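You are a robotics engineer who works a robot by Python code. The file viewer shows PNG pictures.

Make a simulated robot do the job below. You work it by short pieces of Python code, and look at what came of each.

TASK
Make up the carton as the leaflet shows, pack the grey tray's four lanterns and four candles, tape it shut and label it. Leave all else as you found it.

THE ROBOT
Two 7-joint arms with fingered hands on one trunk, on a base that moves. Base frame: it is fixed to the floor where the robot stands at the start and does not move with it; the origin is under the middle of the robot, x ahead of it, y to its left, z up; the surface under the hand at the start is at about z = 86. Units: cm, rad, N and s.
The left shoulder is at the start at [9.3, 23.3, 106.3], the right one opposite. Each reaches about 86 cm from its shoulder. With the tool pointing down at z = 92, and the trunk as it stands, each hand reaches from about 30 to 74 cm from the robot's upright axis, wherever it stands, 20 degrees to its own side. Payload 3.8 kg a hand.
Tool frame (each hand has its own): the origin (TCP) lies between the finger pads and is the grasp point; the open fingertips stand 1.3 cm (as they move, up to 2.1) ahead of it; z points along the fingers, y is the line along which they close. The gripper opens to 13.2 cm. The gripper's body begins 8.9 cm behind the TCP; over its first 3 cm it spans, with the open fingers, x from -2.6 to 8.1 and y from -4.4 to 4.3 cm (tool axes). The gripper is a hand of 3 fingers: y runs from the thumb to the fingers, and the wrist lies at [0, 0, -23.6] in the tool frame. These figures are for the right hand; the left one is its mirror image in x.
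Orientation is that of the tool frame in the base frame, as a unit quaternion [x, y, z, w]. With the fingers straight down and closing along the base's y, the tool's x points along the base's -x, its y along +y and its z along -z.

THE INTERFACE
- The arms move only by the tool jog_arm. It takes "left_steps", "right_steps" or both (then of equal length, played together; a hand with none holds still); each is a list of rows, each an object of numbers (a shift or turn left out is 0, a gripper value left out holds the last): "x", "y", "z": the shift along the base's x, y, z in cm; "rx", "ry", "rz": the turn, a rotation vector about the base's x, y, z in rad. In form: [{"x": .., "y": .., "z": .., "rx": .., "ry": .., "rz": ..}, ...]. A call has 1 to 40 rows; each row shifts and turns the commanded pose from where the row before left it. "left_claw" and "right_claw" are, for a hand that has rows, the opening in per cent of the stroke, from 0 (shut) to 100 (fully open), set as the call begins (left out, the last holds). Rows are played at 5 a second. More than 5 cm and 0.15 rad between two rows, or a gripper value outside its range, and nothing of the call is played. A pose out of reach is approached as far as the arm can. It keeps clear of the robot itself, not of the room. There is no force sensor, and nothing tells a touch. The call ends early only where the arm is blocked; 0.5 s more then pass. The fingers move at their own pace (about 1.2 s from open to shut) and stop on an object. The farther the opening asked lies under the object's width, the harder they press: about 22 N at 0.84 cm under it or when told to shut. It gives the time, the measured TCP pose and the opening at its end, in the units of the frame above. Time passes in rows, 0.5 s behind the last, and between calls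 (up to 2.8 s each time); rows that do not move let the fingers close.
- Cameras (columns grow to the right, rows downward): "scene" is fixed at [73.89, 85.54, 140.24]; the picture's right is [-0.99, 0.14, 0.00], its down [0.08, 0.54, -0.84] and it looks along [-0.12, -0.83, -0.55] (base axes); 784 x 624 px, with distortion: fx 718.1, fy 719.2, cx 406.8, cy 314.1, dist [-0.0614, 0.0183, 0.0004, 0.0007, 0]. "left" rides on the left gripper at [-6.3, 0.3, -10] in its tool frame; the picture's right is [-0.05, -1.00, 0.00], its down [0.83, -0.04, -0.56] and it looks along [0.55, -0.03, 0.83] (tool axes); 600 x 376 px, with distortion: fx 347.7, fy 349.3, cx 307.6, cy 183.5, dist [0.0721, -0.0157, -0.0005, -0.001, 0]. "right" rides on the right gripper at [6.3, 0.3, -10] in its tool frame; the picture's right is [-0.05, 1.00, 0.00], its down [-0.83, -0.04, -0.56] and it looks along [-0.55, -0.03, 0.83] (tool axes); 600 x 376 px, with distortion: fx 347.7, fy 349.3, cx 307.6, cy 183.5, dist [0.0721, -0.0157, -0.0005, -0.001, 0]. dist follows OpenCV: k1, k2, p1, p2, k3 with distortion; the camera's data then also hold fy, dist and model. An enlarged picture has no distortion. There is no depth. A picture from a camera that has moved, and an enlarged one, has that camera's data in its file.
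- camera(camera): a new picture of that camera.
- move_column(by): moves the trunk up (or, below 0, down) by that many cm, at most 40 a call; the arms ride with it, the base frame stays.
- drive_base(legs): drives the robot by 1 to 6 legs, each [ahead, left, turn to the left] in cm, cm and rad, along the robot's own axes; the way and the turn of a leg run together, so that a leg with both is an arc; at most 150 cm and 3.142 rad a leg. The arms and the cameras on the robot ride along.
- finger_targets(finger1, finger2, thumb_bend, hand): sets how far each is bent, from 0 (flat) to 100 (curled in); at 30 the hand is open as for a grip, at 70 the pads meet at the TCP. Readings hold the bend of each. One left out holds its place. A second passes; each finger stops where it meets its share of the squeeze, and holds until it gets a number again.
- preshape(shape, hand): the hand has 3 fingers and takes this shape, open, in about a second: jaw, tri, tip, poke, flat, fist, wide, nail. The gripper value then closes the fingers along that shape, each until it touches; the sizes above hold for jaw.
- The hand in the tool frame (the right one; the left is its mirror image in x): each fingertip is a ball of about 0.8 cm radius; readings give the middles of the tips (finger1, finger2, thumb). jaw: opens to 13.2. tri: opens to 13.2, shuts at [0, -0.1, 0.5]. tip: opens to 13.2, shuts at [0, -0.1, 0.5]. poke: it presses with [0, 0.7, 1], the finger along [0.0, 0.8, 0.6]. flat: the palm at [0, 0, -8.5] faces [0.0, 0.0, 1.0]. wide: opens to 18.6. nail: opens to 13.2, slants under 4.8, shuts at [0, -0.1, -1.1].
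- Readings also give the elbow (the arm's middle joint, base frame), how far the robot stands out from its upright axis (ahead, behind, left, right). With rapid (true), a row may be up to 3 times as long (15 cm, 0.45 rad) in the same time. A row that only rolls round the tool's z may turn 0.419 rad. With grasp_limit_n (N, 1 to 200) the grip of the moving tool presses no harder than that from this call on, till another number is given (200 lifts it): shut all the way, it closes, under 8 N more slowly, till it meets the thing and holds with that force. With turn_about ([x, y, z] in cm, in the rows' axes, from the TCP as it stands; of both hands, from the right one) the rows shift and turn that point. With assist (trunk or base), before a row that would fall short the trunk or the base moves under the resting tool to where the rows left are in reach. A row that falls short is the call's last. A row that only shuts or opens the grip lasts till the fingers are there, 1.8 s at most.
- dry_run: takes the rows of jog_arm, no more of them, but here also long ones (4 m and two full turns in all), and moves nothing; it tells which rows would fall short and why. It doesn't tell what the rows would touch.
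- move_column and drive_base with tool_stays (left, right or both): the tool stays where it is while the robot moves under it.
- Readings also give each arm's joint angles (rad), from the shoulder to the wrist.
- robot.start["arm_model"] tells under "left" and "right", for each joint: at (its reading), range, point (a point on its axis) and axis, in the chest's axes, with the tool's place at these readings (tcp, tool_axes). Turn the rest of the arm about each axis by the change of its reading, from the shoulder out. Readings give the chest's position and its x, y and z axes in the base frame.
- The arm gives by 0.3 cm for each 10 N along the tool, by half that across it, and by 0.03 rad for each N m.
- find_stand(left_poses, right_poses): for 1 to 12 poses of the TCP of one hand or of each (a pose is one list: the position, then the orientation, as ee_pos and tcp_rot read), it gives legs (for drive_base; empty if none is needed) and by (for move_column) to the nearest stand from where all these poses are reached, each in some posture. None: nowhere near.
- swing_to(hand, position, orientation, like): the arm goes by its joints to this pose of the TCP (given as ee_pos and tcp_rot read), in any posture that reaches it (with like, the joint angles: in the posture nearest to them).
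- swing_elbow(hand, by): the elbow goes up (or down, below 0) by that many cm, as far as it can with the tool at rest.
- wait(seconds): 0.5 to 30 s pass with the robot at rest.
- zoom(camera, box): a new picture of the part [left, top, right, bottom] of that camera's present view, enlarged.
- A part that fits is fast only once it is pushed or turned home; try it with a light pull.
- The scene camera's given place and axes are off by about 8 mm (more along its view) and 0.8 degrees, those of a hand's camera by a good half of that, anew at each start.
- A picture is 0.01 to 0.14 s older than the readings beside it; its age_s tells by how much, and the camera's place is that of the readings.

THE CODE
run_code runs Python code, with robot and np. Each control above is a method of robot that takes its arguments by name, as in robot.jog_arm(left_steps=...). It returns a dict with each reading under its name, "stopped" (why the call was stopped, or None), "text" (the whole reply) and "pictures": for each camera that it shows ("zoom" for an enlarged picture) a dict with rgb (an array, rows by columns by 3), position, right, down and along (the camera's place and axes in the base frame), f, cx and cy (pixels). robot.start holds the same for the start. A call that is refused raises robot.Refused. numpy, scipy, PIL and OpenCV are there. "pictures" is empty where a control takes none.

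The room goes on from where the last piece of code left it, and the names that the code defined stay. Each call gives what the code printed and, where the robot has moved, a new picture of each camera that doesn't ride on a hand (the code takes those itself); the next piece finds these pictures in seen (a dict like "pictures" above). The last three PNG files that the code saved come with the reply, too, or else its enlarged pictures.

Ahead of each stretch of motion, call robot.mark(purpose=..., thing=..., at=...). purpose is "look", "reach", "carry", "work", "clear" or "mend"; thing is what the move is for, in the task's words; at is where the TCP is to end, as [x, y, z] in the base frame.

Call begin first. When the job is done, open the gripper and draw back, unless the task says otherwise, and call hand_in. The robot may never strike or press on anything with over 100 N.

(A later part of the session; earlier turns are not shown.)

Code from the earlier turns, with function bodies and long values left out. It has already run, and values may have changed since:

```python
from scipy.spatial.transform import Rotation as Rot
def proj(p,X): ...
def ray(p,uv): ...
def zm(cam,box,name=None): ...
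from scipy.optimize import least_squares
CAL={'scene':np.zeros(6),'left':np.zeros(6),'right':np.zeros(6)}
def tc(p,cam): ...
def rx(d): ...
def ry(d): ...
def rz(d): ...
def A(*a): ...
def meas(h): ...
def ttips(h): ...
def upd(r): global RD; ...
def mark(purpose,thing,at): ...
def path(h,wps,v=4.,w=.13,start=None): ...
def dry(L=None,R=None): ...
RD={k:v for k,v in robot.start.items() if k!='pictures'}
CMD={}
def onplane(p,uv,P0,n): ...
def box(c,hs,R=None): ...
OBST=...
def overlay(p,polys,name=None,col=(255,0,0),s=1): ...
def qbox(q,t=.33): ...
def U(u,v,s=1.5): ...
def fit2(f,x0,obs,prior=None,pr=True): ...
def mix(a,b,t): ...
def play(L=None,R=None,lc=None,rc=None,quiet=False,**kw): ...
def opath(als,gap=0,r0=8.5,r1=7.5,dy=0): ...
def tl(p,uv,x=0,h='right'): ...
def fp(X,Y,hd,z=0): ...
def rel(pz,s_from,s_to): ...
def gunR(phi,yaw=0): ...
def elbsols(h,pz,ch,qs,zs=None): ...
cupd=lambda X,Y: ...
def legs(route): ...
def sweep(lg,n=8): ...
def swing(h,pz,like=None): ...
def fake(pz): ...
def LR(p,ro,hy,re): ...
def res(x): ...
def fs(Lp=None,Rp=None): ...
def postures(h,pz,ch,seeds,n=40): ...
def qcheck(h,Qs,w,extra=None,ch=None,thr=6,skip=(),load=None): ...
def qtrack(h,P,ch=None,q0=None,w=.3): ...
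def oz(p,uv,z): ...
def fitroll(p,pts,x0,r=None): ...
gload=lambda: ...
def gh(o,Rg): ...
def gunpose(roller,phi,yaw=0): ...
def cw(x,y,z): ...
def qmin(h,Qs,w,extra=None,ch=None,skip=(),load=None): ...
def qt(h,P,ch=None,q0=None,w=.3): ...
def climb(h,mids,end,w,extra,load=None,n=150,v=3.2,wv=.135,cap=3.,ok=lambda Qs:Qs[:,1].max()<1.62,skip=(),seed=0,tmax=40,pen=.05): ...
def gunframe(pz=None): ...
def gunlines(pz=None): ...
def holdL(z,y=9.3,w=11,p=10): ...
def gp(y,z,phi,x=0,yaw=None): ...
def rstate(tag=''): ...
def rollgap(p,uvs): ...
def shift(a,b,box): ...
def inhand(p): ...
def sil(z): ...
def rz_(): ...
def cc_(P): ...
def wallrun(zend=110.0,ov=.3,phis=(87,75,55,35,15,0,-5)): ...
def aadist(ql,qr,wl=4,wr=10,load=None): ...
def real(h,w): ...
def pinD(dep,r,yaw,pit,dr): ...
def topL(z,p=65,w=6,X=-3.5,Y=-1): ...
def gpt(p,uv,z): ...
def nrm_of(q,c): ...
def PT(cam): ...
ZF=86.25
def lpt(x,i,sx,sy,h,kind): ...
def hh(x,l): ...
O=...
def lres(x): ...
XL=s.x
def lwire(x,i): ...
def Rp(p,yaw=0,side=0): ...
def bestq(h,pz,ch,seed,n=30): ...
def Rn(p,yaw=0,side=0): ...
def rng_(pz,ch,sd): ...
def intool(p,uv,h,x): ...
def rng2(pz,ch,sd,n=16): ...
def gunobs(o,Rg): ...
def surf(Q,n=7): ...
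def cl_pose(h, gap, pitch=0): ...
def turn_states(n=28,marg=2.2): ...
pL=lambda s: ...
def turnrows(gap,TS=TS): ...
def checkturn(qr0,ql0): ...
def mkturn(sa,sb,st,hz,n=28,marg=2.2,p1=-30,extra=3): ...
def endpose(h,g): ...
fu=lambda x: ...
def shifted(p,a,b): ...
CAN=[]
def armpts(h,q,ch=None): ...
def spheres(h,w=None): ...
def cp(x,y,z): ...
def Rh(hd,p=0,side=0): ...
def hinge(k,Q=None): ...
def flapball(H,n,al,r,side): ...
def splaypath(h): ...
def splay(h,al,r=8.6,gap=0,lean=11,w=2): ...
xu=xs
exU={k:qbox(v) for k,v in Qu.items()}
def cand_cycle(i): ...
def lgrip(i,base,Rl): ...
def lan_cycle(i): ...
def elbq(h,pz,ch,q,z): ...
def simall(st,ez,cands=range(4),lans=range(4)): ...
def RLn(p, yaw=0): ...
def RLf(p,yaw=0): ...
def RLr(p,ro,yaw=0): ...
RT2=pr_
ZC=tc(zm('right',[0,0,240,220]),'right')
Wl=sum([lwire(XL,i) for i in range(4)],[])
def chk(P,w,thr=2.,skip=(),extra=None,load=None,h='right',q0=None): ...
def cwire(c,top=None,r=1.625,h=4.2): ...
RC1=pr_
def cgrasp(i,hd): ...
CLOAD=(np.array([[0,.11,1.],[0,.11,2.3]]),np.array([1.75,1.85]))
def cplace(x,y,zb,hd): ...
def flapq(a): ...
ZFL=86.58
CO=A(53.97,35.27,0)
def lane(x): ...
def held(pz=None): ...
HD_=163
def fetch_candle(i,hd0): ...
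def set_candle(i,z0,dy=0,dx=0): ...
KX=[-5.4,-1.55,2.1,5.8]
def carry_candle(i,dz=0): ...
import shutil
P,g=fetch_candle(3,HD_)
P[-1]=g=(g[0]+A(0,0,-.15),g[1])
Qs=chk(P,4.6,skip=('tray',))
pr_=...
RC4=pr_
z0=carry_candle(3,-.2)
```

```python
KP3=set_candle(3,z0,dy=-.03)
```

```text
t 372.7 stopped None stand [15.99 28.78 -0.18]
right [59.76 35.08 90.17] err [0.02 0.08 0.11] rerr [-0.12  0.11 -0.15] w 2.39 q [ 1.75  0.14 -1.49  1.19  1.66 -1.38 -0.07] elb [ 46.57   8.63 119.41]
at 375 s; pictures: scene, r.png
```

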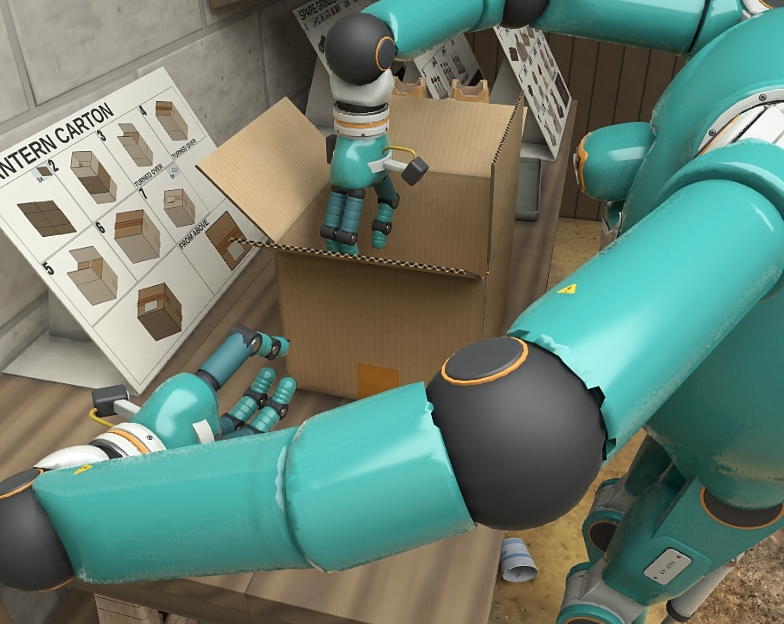

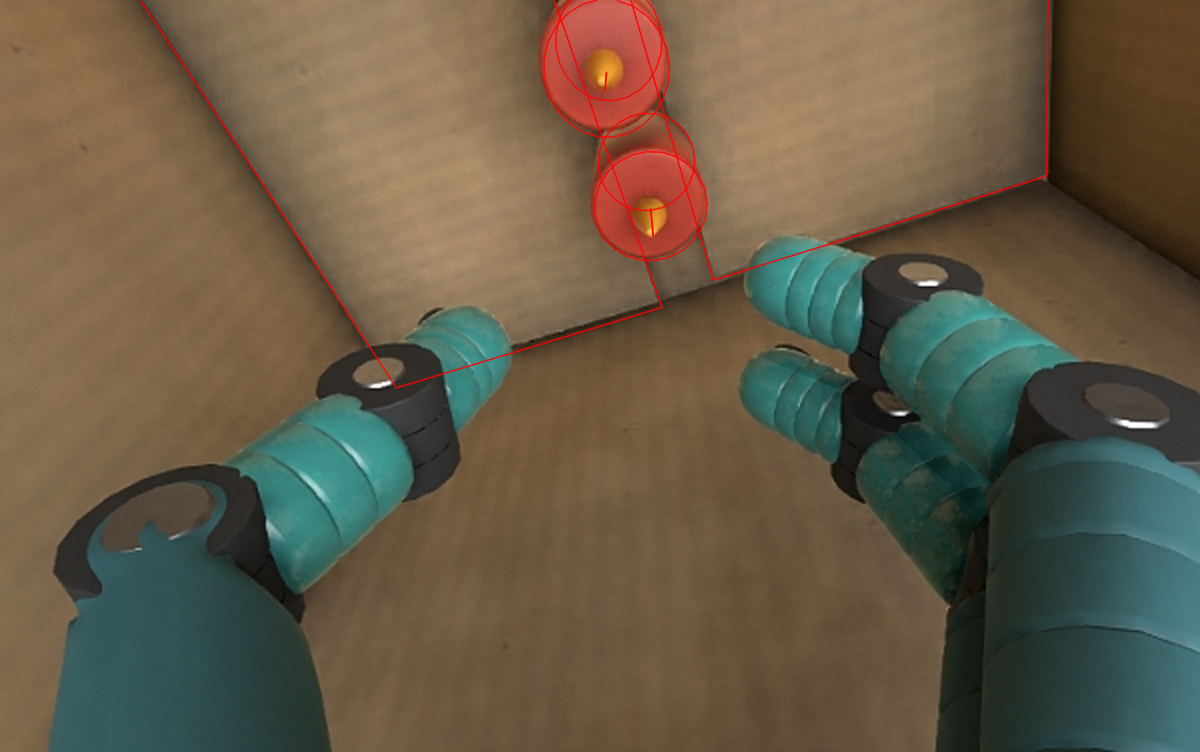

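```python
O2=O+[(ZC,U(*uv,2),i,sx,sy,l,k) for uv,i,sx,sy,l,k in(((126,37),1,-1,1,1,'x'),((150,54),1,-1,1,1,'y'),((68,77),1,-1,1,2,'x'),((97,95),1,-1,1,2,'y'),((204,18),1,-1,1,0,'y'),
((734,447),2,-1,1,0,'x'),((748,457),2,-1,1,0,'y'),((720,497),2,-1,1,1,'x'),((738,507),2,-1,1,1,'y'),((128,668),3,-1,1,3,'x'),((157,680),3,-1,1,3,'y'),
((679,118),0,-1,1,1,'x'),((695,134),0,-1,1,1,'y'),((659,157),0,-1,1,2,'x'),((677,175),0,-1,1,2,'y'),((589,290),0,-1,1,3,'x'),((610,311),0,-1,1,3,'y'),((558,347),0,-1,1,4,'x'),((583,370),0,-1,1,4,'y'),((222,307),0,-1,-1,4,'x'),((254,246),0,-1,-1,3,'x'),((329,106),0,-1,-1,2,'x'),((352,65),0,-1,-1,1,'x'),((512,433),0,-1,1,5,'x'),((172,399),0,-1,-1,5,'x'),((151,419),0,-1,-1,5,'y'),((221,654),0,1,-1,5,'y'),((250,670),0,1,-1,5,'x'))]
O2+=[(RC1,U(*uv,2),i,sx,sy,l,k) for uv,i,sx,sy,l,k in(((467,427),1,-1,1,0,'x'),((484,428),1,-1,1,0,'y'),((455,482),1,-1,1,1,'x'),((474,483),1,-1,1,1,'y'),((442,539),1,-1,1,2,'x'),((462,539),1,-1,1,2,'y'))]
O2+=[(RC4,U(513,346),1,-1,-1,0,'x')]
O=O2; OD=[np.array(ray(o[0],o[1])[1]).reshape(-1) for o in O]
s=least_squares(lres,XL,loss='soft_l1'); print(XL.round(2)); XL=s.x; print(XL.round(2),np.abs(s.fun).max(),s.fun.std())
Wl=sum([lwire(XL,i) for i in range(4)],[]); overlay(RT2,Wl,'a.png',s=2); overlay(RC1,Wl,'b.png',s=2)
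LPOS=[A(XL[8+3*i],XL[9+3*i],ZF) for i in range(4)]; LYAW=[XL[10+3*i] for i in range(4)]; LN=('NL','NR','FL','FR')
for i,nm in enumerate(LN): OBST[nm]=box(A(LPOS[i][0],LPOS[i][1],94.85),A(3.9,3.9,8.6),rz(LYAW[i]))
print([oz(RC1,U(*uv,2),88.2).round(1) for uv in((90,415),(560,3),(680,0),(825,235))],[oz(RC4,U(*uv),88.2).round(1) for uv in((328,105),(495,3),(450,340))])
```

```text
[  4.63   3.21  17.19   0.4    2.73   5.19  11.81  14.09  55.22  -9.76   1.17  56.3  -22.21  11.54  67.63  -7.89   5.44  67.85 -20.76   8.78  -0.17  -0.18
   0.43  -0.44]
[  4.61   3.22  17.23   0.41   2.8    5.26  11.89  14.16  55.27  -9.73   1.27  56.37 -22.    11.61  67.68  -7.83   5.75  67.99 -20.82   8.24  -0.09  -0.16
   0.47  -0.4 ] 8.22025828087445 0.9450792720059904
[array([ 42.3, -28.1,  88.2]), array([40.7, -6.6, 88.2]), array([42.3, -4. , 88.2]), array([50.2, -3.5, 88.2])] [array([ 42.6, -28.4,  88.2]), array([ 42. , -24.1,  88.2]), array([ 50.2, -28.3,  88.2])]
at 375 s; pictures: a.png, b.png
```

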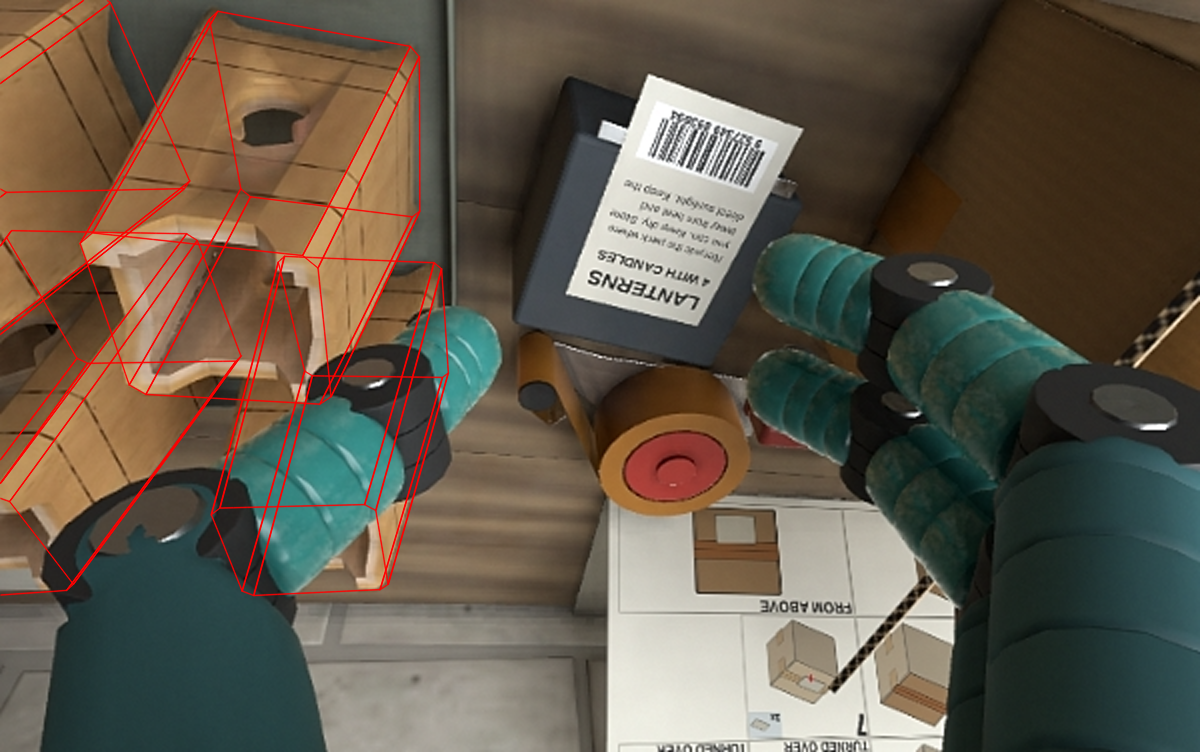

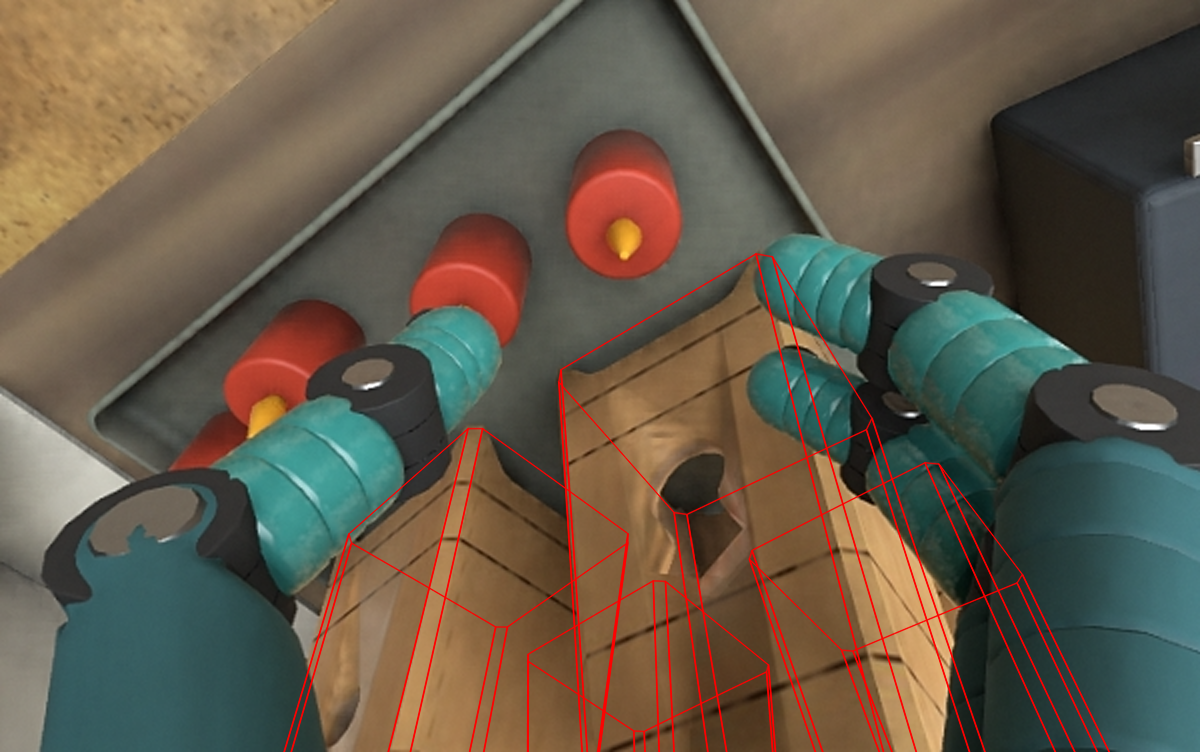

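```python
a,b_,c_=lpt(XL,0,-1,1,0,'x'),lpt(XL,0,-1,-1,0,'x'),lpt(XL,0,-1,1,XL[2],'x'); n=np.cross(b_-a,c_-a); n/=np.linalg.norm(n)
print([ (np.array(onplane(ZC,U(*uv,2),a,n)).reshape(3)-LPOS[0]).round(2) for uv in((302,369),(435,382),(471,429),(224,401))])
OBST['tray']=box(A(57.5,-15.3,86.05),A(16.6,12.6,.15),rz(3))
for nm,cx,cy,hx,hy in(('rimN',-16.4,0,.25,12.6),('rimF',16.4,0,.25,12.6),('rimL',0,12.3,16.6,.25),('rimR',0,-12.4,16.6,.25)): OBST[nm]=box(A(57.6,-15.35,87.1)+rz(3).apply([cx,cy,0]),A(hx,hy,1.25),rz(3))
LP=[17,19,30,30]; LS=[-11,10,-11,10]; HM=[14.1,13.9,14.1,13.7]
def lhand(i):
    R=Rh(0,LP[i],LS[i]); return (A(0,0,HM[i])-R.apply([0,-.05,.46]),R)
LH=[lhand(i) for i in range(4)]
def LG(i,base,Rl): return (np.array(base,float)+Rl.apply(LH[i][0]),Rl*LH[i][1])
def lpts():
    o=[]
    for h in np.linspace(0,XL[2],7):
        w=XL[0]+(XL[1]-XL[0])*h/XL[2]
        for t in(-1,-.5,0,.5,1):
            u=t*(w-XL[3]); o+=[(u,w,h),(u,-w,h),(w,u,h),(-w,u,h)]
    return np.array(o)
LPT=lpts()
def lload(i): return (LH[i][1].inv().apply(LPT-LH[i][0]),np.full(len(LPT),.001))
YW=89.3
LDEST=[cp(-4.85,6.95+lane(-4.85),ZFL),cp(5.1,6.95+lane(5.1),ZFL),cp(-4.75,-6.95+lane(-4.85),ZFL),cp(5.2,-6.95+lane(5.1),ZFL)]
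def lan_in(i,hd0):
    g=LG(i,LPOS[i],rz(LYAW[i])); p=CMD['right'][0]; R0=CMD['right'][1]; f=lambda t:mix(rx(10)*Rh(hd0),g[1],t)
    pre=(g[0]-rz(LYAW[i]).apply([7.5,0,0])+A(0,0,2.2 if i<2 else 1.2),g[1])
    w=[(A(p[0]*.5+26.5,p[1]-4,110),f(0)),(A(52,22,115),f(.25)),(A(48,10,115.5),f(.55)),(A(46.5,pre[0][1]*.6,108),f(.9))]
    if i>1: w[-1]=(A(48,pre[0][1]*.7,106),f(.95)); w.append((A(53,pre[0][1]-.5,103),g[1]))
    return w+[pre],g
def lan_out(i):
    b=LPOS[i]; R0=rz(LYAW[i]); d=LDEST[i]; tl=lambda t,yw:rz(yw)*ry(-t); sg=1 if i<2 else -1
    w=[LG(i,b+A(-.3,0,.7),R0)]
    if i<2: w+=[LG(i,b+A(-5.5,.3+i*.8,3.5),R0)]
    else: w+=[LG(i,A(59,b[1]-.7+(i-2)*.5,ZF+1.1),R0),LG(i,A(52,b[1]-1+(i-2)*2,ZF+3.5),R0)]
    w+=[LG(i,A(47.5,b[1]*.4-4.5,97),rz(14)),LG(i,A(47.5,0,108),rz(42)),LG(i,A(50,10,113.5),tl(6,70)),LG(i,A(51+(d[0]-51)*.6+.8,22 if sg<0 else 26,112),tl(4,YW)),LG(i,A(d[0]+(1.2 if i%2==0 else -.3),d[1]-sg*1.,106.8),rz(YW))]
    dn=[LG(i,A(d[0]+(.7 if i%2==0 else 0),d[1]-sg*.5,98),rz(YW)),LG(i,d+A(0,0,6.8),rz(YW))]
    return w,dn,[LG(i,d+A(0,0,1.2),rz(YW)),LG(i,d,rz(YW))]
w,g=lan_in(0,150); P=path('right',w+[g],v=4.6,w=.145); Qs=chk(P,9.6)
w2,dn,fin=lan_out(0); P2=path('right',w2,start=g,v=4.4,w=.14); Q2=chk(P2,6.9,skip=('NL','tray','table'),load=lload(0),q0=Qs[-1])
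P3=path('right',dn+fin,start=P2[-1],v=4); Q3=chk(P3,6.9,skip=('NL','tray','table','Bf','Cf','Af','Df'),load=lload(0),q0=Q2[-1]); chk(P3[-1:],8.,q0=Q3[-1])
dry(R=P)
```

```text
[array([-3.3 , -1.19, 15.92]), array([-3.35,  1.08, 15.88]), array([-3.27,  2.02, 17.2 ]), array([-3.18, -2.06, 17.1 ])]
right 25 rows e0.00 q2 1.85 dq 0.13 |q6| 1.49 |q7| 2.0 elb [ 21. -26. 128.] {'NL': (0.6, 24, 38), 'NR': (1.0, 24, 23)}
right 21 rows e0.00 q2 1.82 dq 0.13 |q6| 1.71 |q7| 2.0 elb [ 42.   8. 136.] {'shelf': (1.2, 6, 55), 'NR': (1.6, 0, 23), 'rimL': (1.3, 1, 59), 'Bn': (1.3, 14, 74)}
right 8 rows e0.00 q2 0.33 dq 0.08 |q6| 1.48 |q7| 1.3 elb [ 46.   7. 127.] {'K0': (0.9, 5, 70), 'K1': (0.9, 5, 62), 'K2': (1.7, 7, 62), 'A': (0.9, 7, 39), 'An': (0.4, 4, 40), 'C': (0.6, 7, 61), 'Cn': (1.5, 4, 141)}
right 1 rows e0.00 q2 0.27 dq 0.00 |q6| 1.17 |q7| 1.3 elb [ 46.   7. 127.] {'A': (0.5, 0, 38), 'An': (0.5, 0, 40)}
every row is in reach
right fingertips at the last pose, as now bent (base frame): [[47.6, -33.0, 100.2], [45.5, -32.2, 99.4], [48.3, -27.1, 101.1]]
at 375 s; pictures: scene
```

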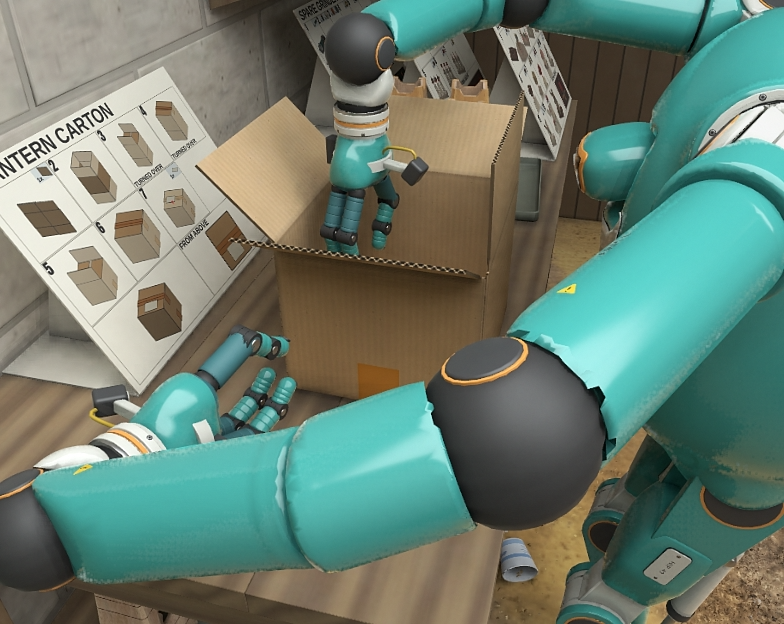

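```python
ps=PT('scene'); o2=[(ps,'Bn',2,(370,94.5)),(ps,'Bn',3,(520,99.5)),(ps,'Cn',2,(231,240.5)),(ps,'Cn',3,(467,273.5)),(ps,'An',3,(523,93)),(ps,'An',2,(493,162))]
xs=fit2(fu,xu,o2,prior=lambda x:list((x[:7]-xu[:7])/.02)+[x[10]-xu[10],x[11]-90,x[12]-90]); xu=xs; Qu=fu(xu); exU={k:qbox(v) for k,v in Qu.items()}; print(Qu['Bn'].round(1),Qu['An'].round(1))
HM=[14.5,14.3,14.5,14.1]; LH=[lhand(i) for i in range(4)]
w,g=lan_in(0,150); P=path('right',w+[g],v=4.6,w=.145); Qs=chk(P,9.6)
if qmin('right',Qs,9.6,exU,skip=('NL',))>.7:
    mark('reach','lantern',g[0]); ok=play(R=P[:3],rc=6/13.2*100,quiet=True); ok=ok and play(R=P[3:],rc=9.6/13.2*100)
    pr_=PT('right'); overlay(pr_,Wl,'r.png',s=2)
```

```text
fit [ 54.04  35.22  95.82   0.08  -0.17   0.15  88.93   2.2  -51.59 -57.36 -43.95  90.    90.  ] res [-1.  -1.3  5.8  5.7 -0.5  0.2  0.2 -0.3 -0.5 -2.8  0.5  0.9  0.  -0.  -0.  -0.   0.   0.   0.   0.   0.   0. ]
[[ 43.3  23.1 104.9]
 [ 64.9  22.8 104.9]
 [ 64.7  14.1 111.8]
 [ 43.2  14.5 111.8]] [[ 42.7  23.7 105.6]
 [ 42.6  47.2 105.5]
 [ 43.1  47.2 116.6]
 [ 43.1  23.7 116.6]]
right 25 rows e0.00 q2 1.85 dq 0.13 |q6| 1.49 |q7| 2.0 elb [ 21. -26. 128.] {'NL': (0.7, 24, 38), 'NR': (1.0, 24, 23), 'Bn': (1.7, 11, 36)}
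t 380.6 stopped None stand [15.99 28.78 -0.18]
right [ 55.13 -10.07 101.16] err [-0.02 -0.2  -0.01] rerr [ 0.04 -0.01  0.02] w 9.58 q [ 1.56  1.6  -1.45  1.95  1.83 -1.06  1.98] elb [ 21.02 -25.46 127.68]
at 381 s; pictures: scene, r.png
```

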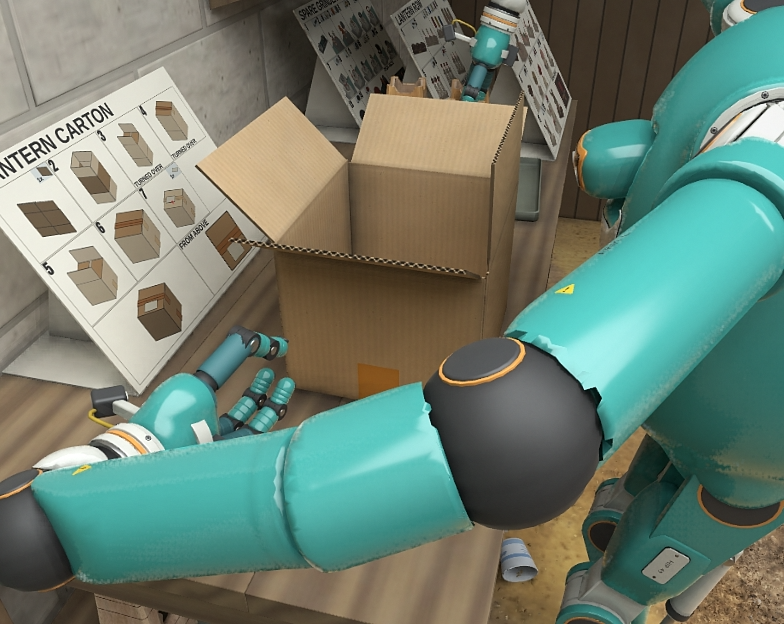

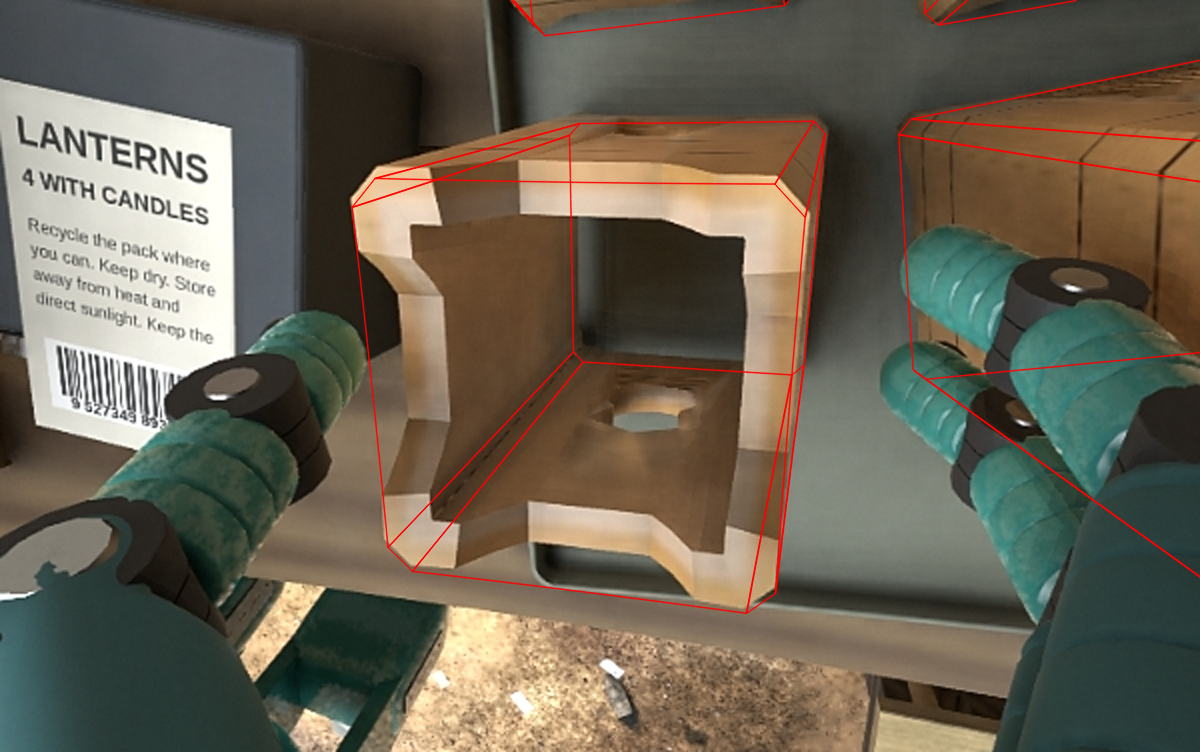

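```python
def lwire0():
    x=XL.copy(); x[8:11]=0; return [w-A(0,0,ZF) for w in lwire(x,0)]
def grip_lantern(i):
    p,R=meas('right'); Rl=rz(LYAW[i]); LH[i]=(Rl.inv().apply(p-LPOS[i]),Rl.inv()*R)
    ok=play(R=[CMD['right']],rc=0,grasp_limit_n=200,quiet=True); print('w',RD['right_width'],meas('right')[1].inv().apply(ttips('right')-meas('right')[0]).round(2).tolist())
    OBST.pop(LN[i],None)
def lnow(i,pz=None):
    p,R=pz or meas('right'); Rl=R*LH[i][1].inv(); return p-Rl.apply(LH[i][0]),Rl
def lview(i,name='r.png',extra=[]):
    b,Rl=lnow(i); p=PT('right'); overlay(p,[b+Rl.apply(w) for w in lwire0()]+extra,name,s=2); return p
LREF=pr_
grip_lantern(0)
w2,dn,fin=lan_out(0)
mark('carry','lantern',fin[-1][0])
P2=path('right',w2[:2],v=4.4,w=.14); Q2=chk(P2,6.9,skip=('tray','table'),load=lload(0))
if 6<RD['right_width']<7.5:
    ok=play(R=P2); LA=lview(0)
```

```text
w 6.72 [[1.24, 3.8, 0.52], [-1.19, 3.87, 0.61], [0.01, -4.63, 0.38]]
right 3 rows e0.00 q2 1.78 dq 0.09 |q6| 1.11 |q7| 2.0 elb [ 15. -26. 129.] {'NR': (1.5, 0, 23), 'rimL': (1.3, 1, 59)}
t 383.6 stopped None stand [15.98 28.78 -0.18]
right [ 49.76  -9.79 104.65] err [ 0.13 -0.02 -0.01] rerr [-0.12 -0.04  0.09] w 6.38 q [ 1.59  1.78 -1.39  2.13  1.89 -1.11  2.  ] elb [ 15.58 -26.18 129.52]
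at 384 s; pictures: scene, r.png
```

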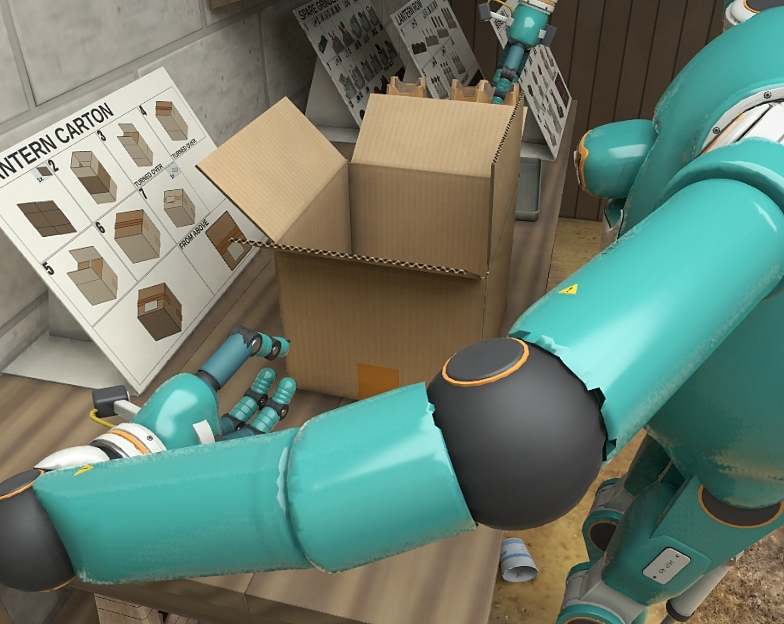

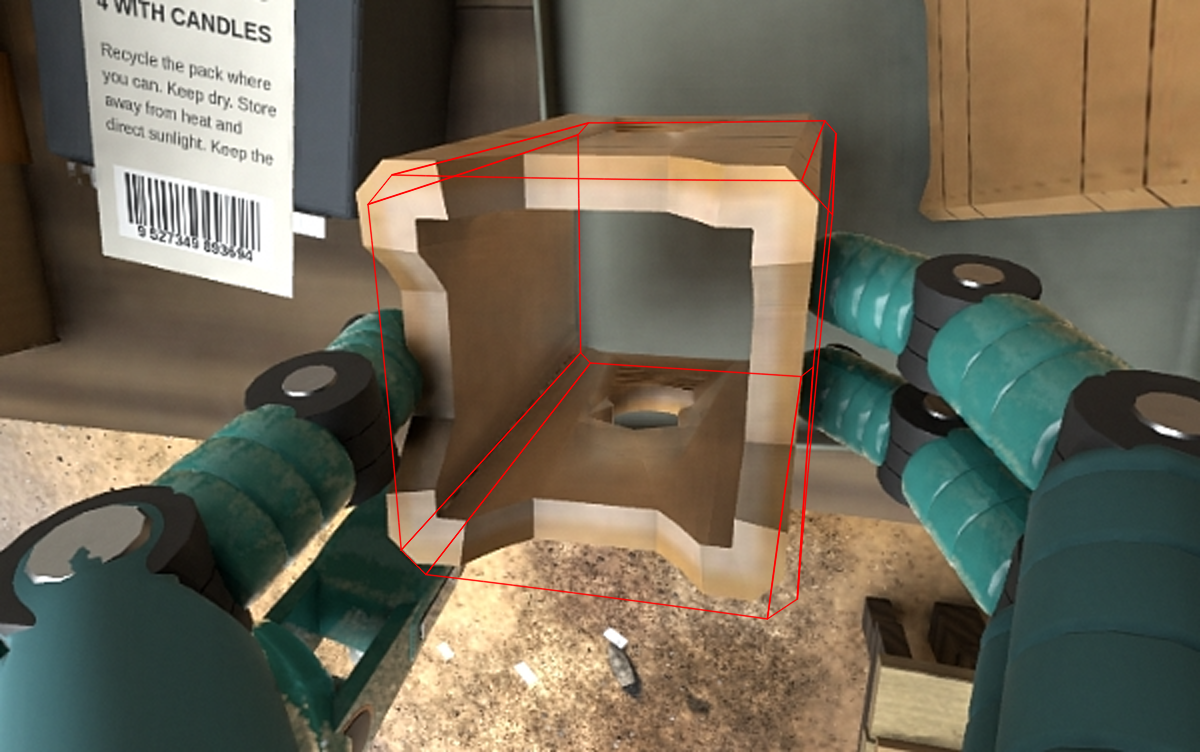

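```python
def toolpic(p,cam='right'):
    m=1 if cam=='right' else -1
    q=dict(p); rt=A(-.05,m*1.,0); al=A(-m*.55,-.03,.83); dn=A(-m*.83,-.04,-.56)
    return q
raw=robot.camera(camera='right'); print([k for k in raw if 'pos' in k or 'rot' in k][:8])
p=tc(raw['pictures']['right'],'right'); P_,R_=meas('right')
print(R_.inv().apply(p['position']-P_).round(2),[R_.inv().apply(p[k]).round(3) for k in('right','down','along')])
upd(robot.wait(seconds=.5)) if False else None
print(raw.get('right_ee_pos'),RD.get('right_ee_pos'))
print(LA['position'],p['position'],P_)
```

```text
[]
[  6.96   0.06 -10.36] [array([-0.06,  1.  ,  0.  ]), array([-0.83, -0.04, -0.55]), array([-0.55, -0.03,  0.83])]
None [42.41, -27.8, 104.65]
[ 53.48 -11.71 116.4 ] [ 53.48 -11.71 116.4 ] [ 49.76  -9.79 104.65]
at 384 s; pictures: none, as the robot has not moved
```

```python
print(CAL)
rawp=raw['pictures']['right']; Pb=np.array(RD['right_ee_pos']); Rb=Rot.from_quat(RD['right_tcp_rot']) if 'right_tcp_rot' in RD else None
print([k for k in RD if k.startswith('right')])
print(Rb.inv().apply(np.array(rawp['position'])-Pb).round(2),[Rb.inv().apply(rawp[k]).round(3) for k in('right','down','along')])
pg,Rg_=LG(0,LPOS[0],rz(LYAW[0])); print(Rg_.inv().apply(LREF['position']-pg).round(2),[Rg_.inv().apply(LREF[k]).round(3) for k in('right','down','along')])
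print({k:v for k,v in rawp.items() if k!='rgb'})
```

```text
{'scene': array([-0.02,  0.03, -1.16, -0.01,  0.  , -0.  ]), 'left': array([-0.48, -0.02,  0.09,  0.  ,  0.01, -0.01]), 'right': array([-0.1 , -0.3 , -0.59,  0.  , -0.  , -0.  ])}
['right_ee_pos', 'right_tcp_rot', 'right_width', 'right_shape', 'right_bend', 'right_fingertips', 'right_joint angles', 'right_elbow', "right joints allow a turn about the tool's z of", 'right hand out of reach, approached as far as the arm can']
[  6.38   0.12 -10.04] [array([-0.05,  1.  ,  0.  ]), array([-0.83, -0.04, -0.56]), array([-0.55, -0.03,  0.83])]
[  7.06   0.34 -10.51] [array([-0.06,  1.  ,  0.  ]), array([-0.83, -0.05, -0.56]), array([-0.55, -0.03,  0.83])]
{'position': array([ 44.71, -30.83, 115.92]), 'right': array([-0.34, -0.92, -0.2 ]), 'down': array([-0.92,  0.28,  0.29]), 'along': array([-0.21,  0.28, -0.94]), 'f': 347.7, 'cx': 307.6, 'cy': 183.5, 'fy': 349.3, 'dist': array([ 0.07, -0.02, -0.  , -0.  ,  0.  ]), 'model': 'radial', 'age_s': 0.071}
at 384 s; pictures: none, as the robot has not moved
```

```python
def handpic(p):
    q=dict(p); q['position']=A(6.88,.24,-10.32); P_,R_=meas('right')
    M=HAX; q['right'],q['down'],q['along']=M; return q
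M1=np.array([R_.inv().apply(LA[k]) for k in('right','down','along')]); M2=np.array([Rg_.inv().apply(LREF[k]) for k in('right','down','along')])
u,s_,vt=np.linalg.svd((M1+M2)/2); HAX=u@vt; print(HAX.round(4))
def lp0(sx,sy,l,k):
    x=XL.copy(); x[8:11]=0; return lpt(x,0,sx,sy,hh(XL,l),k)-A(0,0,ZF)
def fit_inhand(i,p,pts,s=2,name='r.png'):
    hp=handpic(p); R0=LH[i][1].inv(); t0=R0.apply(-LH[i][0]); X=np.array([lp0(*a) for a,uv in pts]); UV=np.array([U(*uv,s) for a,uv in pts]); c=A(0,0,14.5)
    def pose(x): R=R0*Rot.from_rotvec(x[3:]); return t0+R0.apply(c+x[:3])-R.apply(c),R
    def r(x):
        t,R=pose(x); return np.r_[(proj(hp,t+R.apply(X))-UV).ravel()/1.2,x[:3]/.5,x[3:]/.03]
    so=least_squares(r,np.zeros(6),loss='soft_l1'); t,R=pose(so.x); print('shift',so.x[:3].round(2),'rot',np.degrees(so.x[3:]).round(1),'res',so.fun[:-6].round(1))
    LH[i]=(R.inv().apply(-t),R.inv()); overlay(hp,[t+R.apply(w) for w in lwire0()],name,s=2); return hp
def hview(i,name='r.png'):
    p=PT('right'); hp=handpic(p); R=LH[i][1].inv(); t=R.apply(-LH[i][0]); overlay(hp,[t+R.apply(w) for w in lwire0()],name,s=2); return p
print(LH[0][0])
fit_inhand(0,LA,[((1,1,5,'x'),(382,160)),((1,1,5,'y'),(357,192)),((1,-1,5,'x'),(787,166)),((1,-1,5,'y'),(818,201)),((-1,1,5,'y'),(388,537)),((-1,1,5,'x'),(415,564)),((-1,-1,5,'x'),(752,597)),((-1,-1,5,'y'),(782,576)),((1,-1,0,'x'),(807,114)),((1,-1,0,'y'),(824,127)),((1,1,0,'x'),(568,116))])
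print(LH[0][0])
```

```text
[[-0.06  1.    0.  ]
 [-0.83 -0.04 -0.55]
 [-0.55 -0.03  0.83]]
[-0.15 -0.33 14.91]
shift [ 0.11  0.08 -0.23] rot [ 1.4 -0.1 -0.3] res [-0.6  0.2 -0.2 -0.8 -0.1  0.3 -0.5 -0.2  1.1 -0.3  0.2 -1.5  0.6  0.7  0.2  1.1 -0.3  0.2 -2.8  0.1  1.8 -0.3]
[-0.26 -0.4  15.15]
at 384 s; pictures: r.png
```

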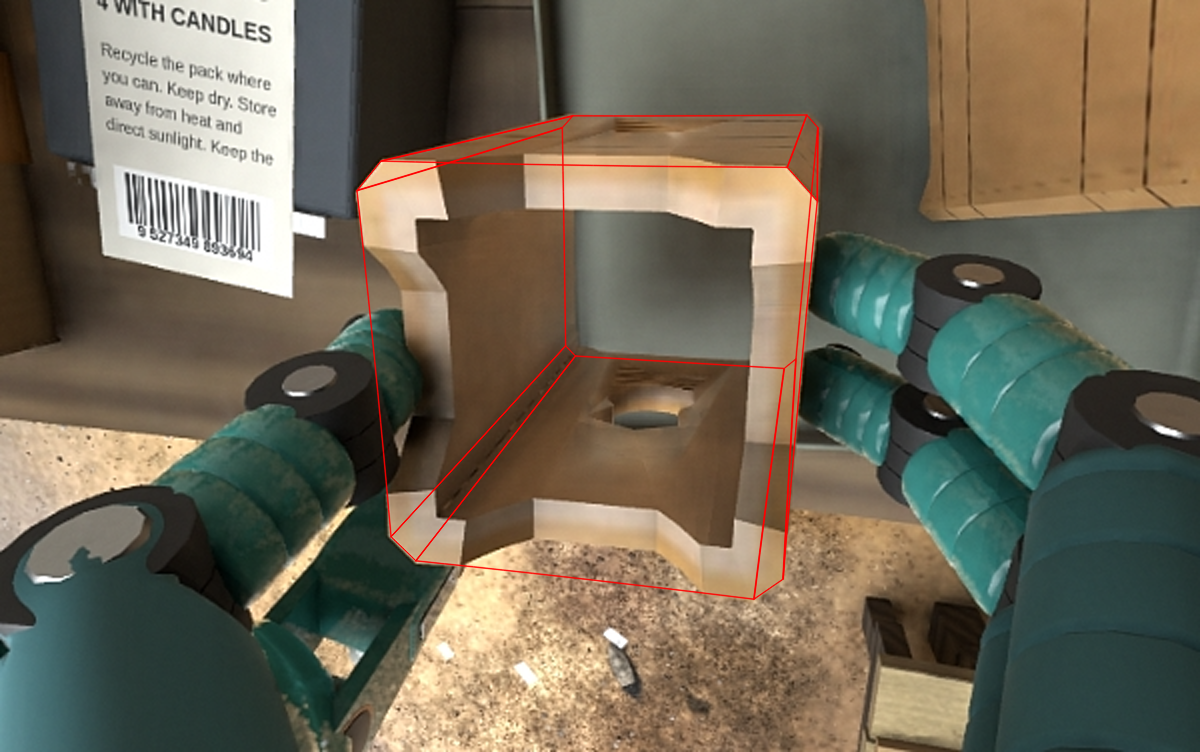

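```python
def lan_out(i):
    b=LPOS[i]; R0=rz(LYAW[i]); d=LDEST[i]; tl=lambda t,yw:rz(yw)*ry(-t); sg=1 if i<2 else -1
    w=[LG(i,b+A(-.3,0,.7),R0)]
    if i<2: w+=[LG(i,b+A(-5.5,.3+i*.8,3.5),R0)]
    else: w+=[LG(i,A(59,b[1]-.7+(i-2)*.8,ZF+1.1),R0),LG(i,A(52,b[1]-1+(i-2)*2.2,ZF+3.5),R0)]
    w+=[LG(i,A(46,b[1]*.4-4,97),rz(14)),LG(i,A(46,0,108.5),rz(44)),LG(i,A(49.5,9,114.6),tl(6,70)),LG(i,A(51+(d[0]-51)*.6+.8,21.5 if sg<0 else 25,113.5),tl(4,YW)),LG(i,A(d[0]+(1.2 if i%2==0 else -.2),d[1]-sg*1.,107),rz(YW))]
    dn=[LG(i,A(d[0]+(.7 if i%2==0 else 0),d[1]-sg*.5,98),rz(YW)),LG(i,d+A(0,0,6.8),rz(YW))]
    return w,dn,[LG(i,d+A(0,0,1.2),rz(YW)),LG(i,d,rz(YW))]
w2,dn,fin=lan_out(0)
P2=path('right',w2[2:],v=4.4,w=.14); Q2=chk(P2,6.7,skip=('tray','table'),load=lload(0))
P3=path('right',dn+fin,start=P2[-1],v=4); Q3=chk(P3,6.7,skip=('tray','table','Bf','Cf','Af','Df'),load=lload(0),q0=Q2[-1])
dry(R=P2+P3)
if qmin('right',Q2,6.7,exU,load=lload(0))>1:
    ok=play(R=P2); LB=hview(0)
```

```text
right 19 rows e0.00 q2 1.86 dq 0.13 |q6| 1.77 |q7| 1.9 elb [ 42.   8. 137.] {'shelf': (1.9, 6, 24), 'Bn': (1.9, 11, 59)}
right 8 rows e0.00 q2 0.33 dq 0.08 |q6| 1.51 |q7| 1.3 elb [ 46.   7. 127.] {'K0': (0.9, 5, 70), 'K1': (0.9, 5, 62), 'K2': (1.7, 7, 62), 'A': (1.1, 7, 39), 'An': (0.5, 4, 40), 'C': (0.6, 7, 61), 'Cn': (1.5, 4, 141)}
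every row is in reach
right fingertips at the last pose, as now bent (base frame): [[65.6, 20.3, 101.2], [64.8, 18.2, 100.5], [57.6, 21.8, 102.2]]
t 388.4 stopped None stand [15.99 28.78 -0.18]
right [ 50.52  41.25 122.44] err [-0.21  0.18  0.29] rerr [-0.06  0.1   0.17] w 6.36 q [ 2.24  0.32 -1.22  1.16  2.3  -1.57  1.22] elb [ 42.34   8.33 136.8 ]
at 388 s; pictures: scene, r.png
```

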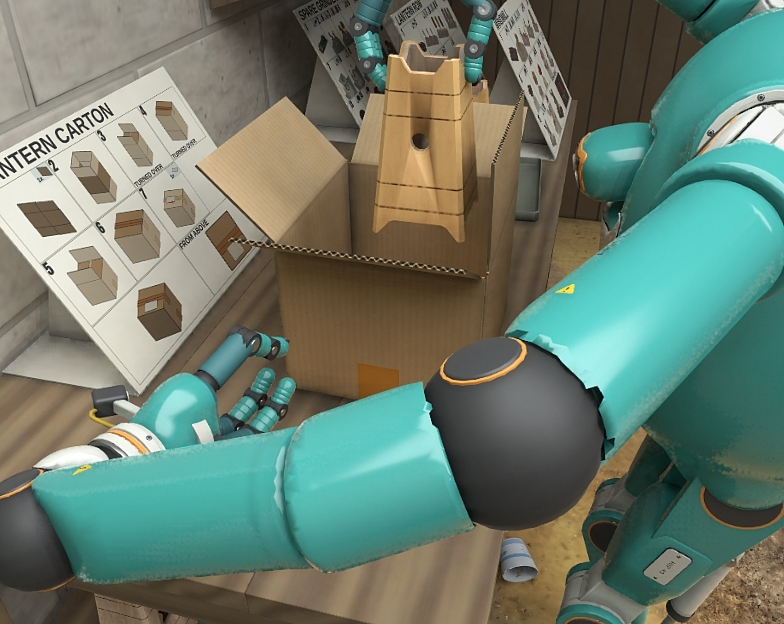

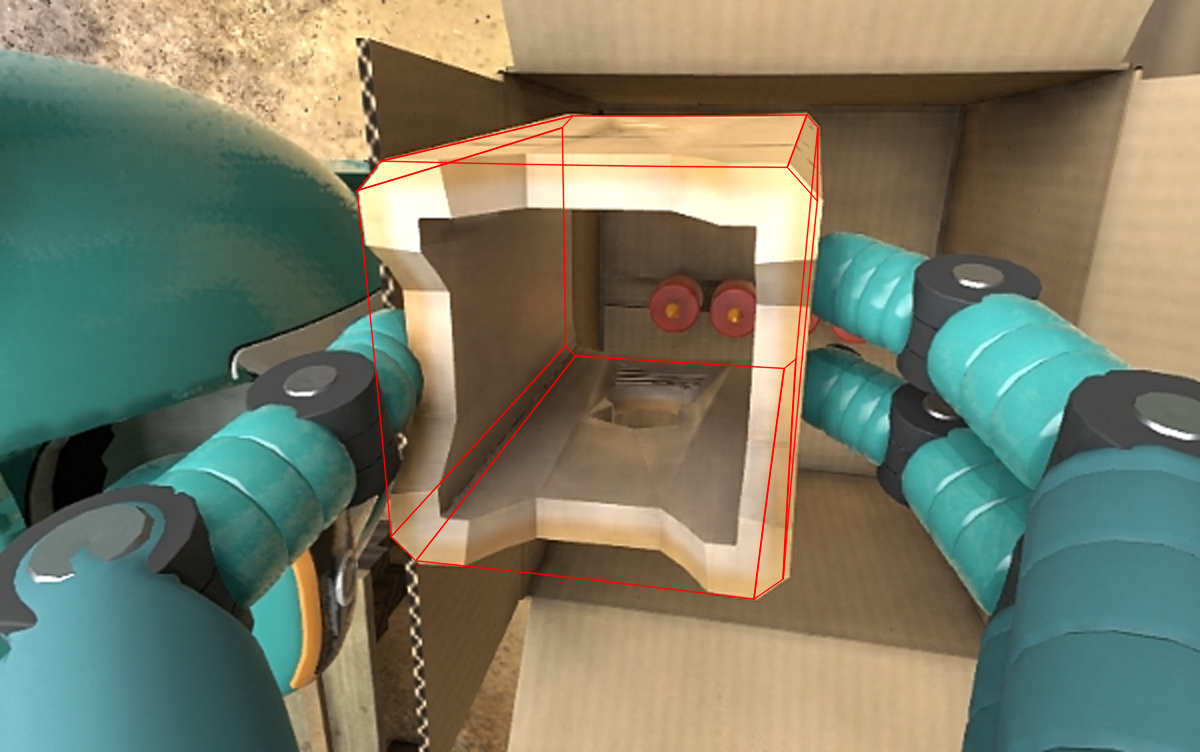

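```python
zs=tc(zm('scene',[330,20,530,290]),'scene'); b,Rl=lnow(0,CMD['right']); overlay(zs,[b+Rl.apply(w) for w in lwire0()]+[Qu['An']],'a.png',s=1.3)
P3=path('right',dn,v=4); ok=play(R=P3)
LC=hview(0)
def cmdpic(p,pz=None):
    P_,R_=pz or CMD['right']; q=dict(p); q['position']=P_+R_.apply([6.88,.24,-10.32]); q['right'],q['down'],q['along']=[R_.apply(v) for v in HAX]; return q
overlay(cmdpic(LC),flapq(90)+sum([cwire(cp(KX[j],lane(KX[j]),ZFL+3.95),r=1.57,h=3.95) for j in range(4)],[]),'b.png',s=2)
```

```text
t 390.0 stopped None stand [15.98 28.77 -0.18]
right [ 49.45  42.05 108.67] err [-0.07 -0.02  0.14] rerr [-0.06  0.12  0.08] w 6.3 q [ 2.04  0.31 -1.33  1.44  2.14 -1.29  1.31] elb [ 44.97   6.58 130.99]
at 390 s; pictures: scene, a.png, r.png, b.png
```

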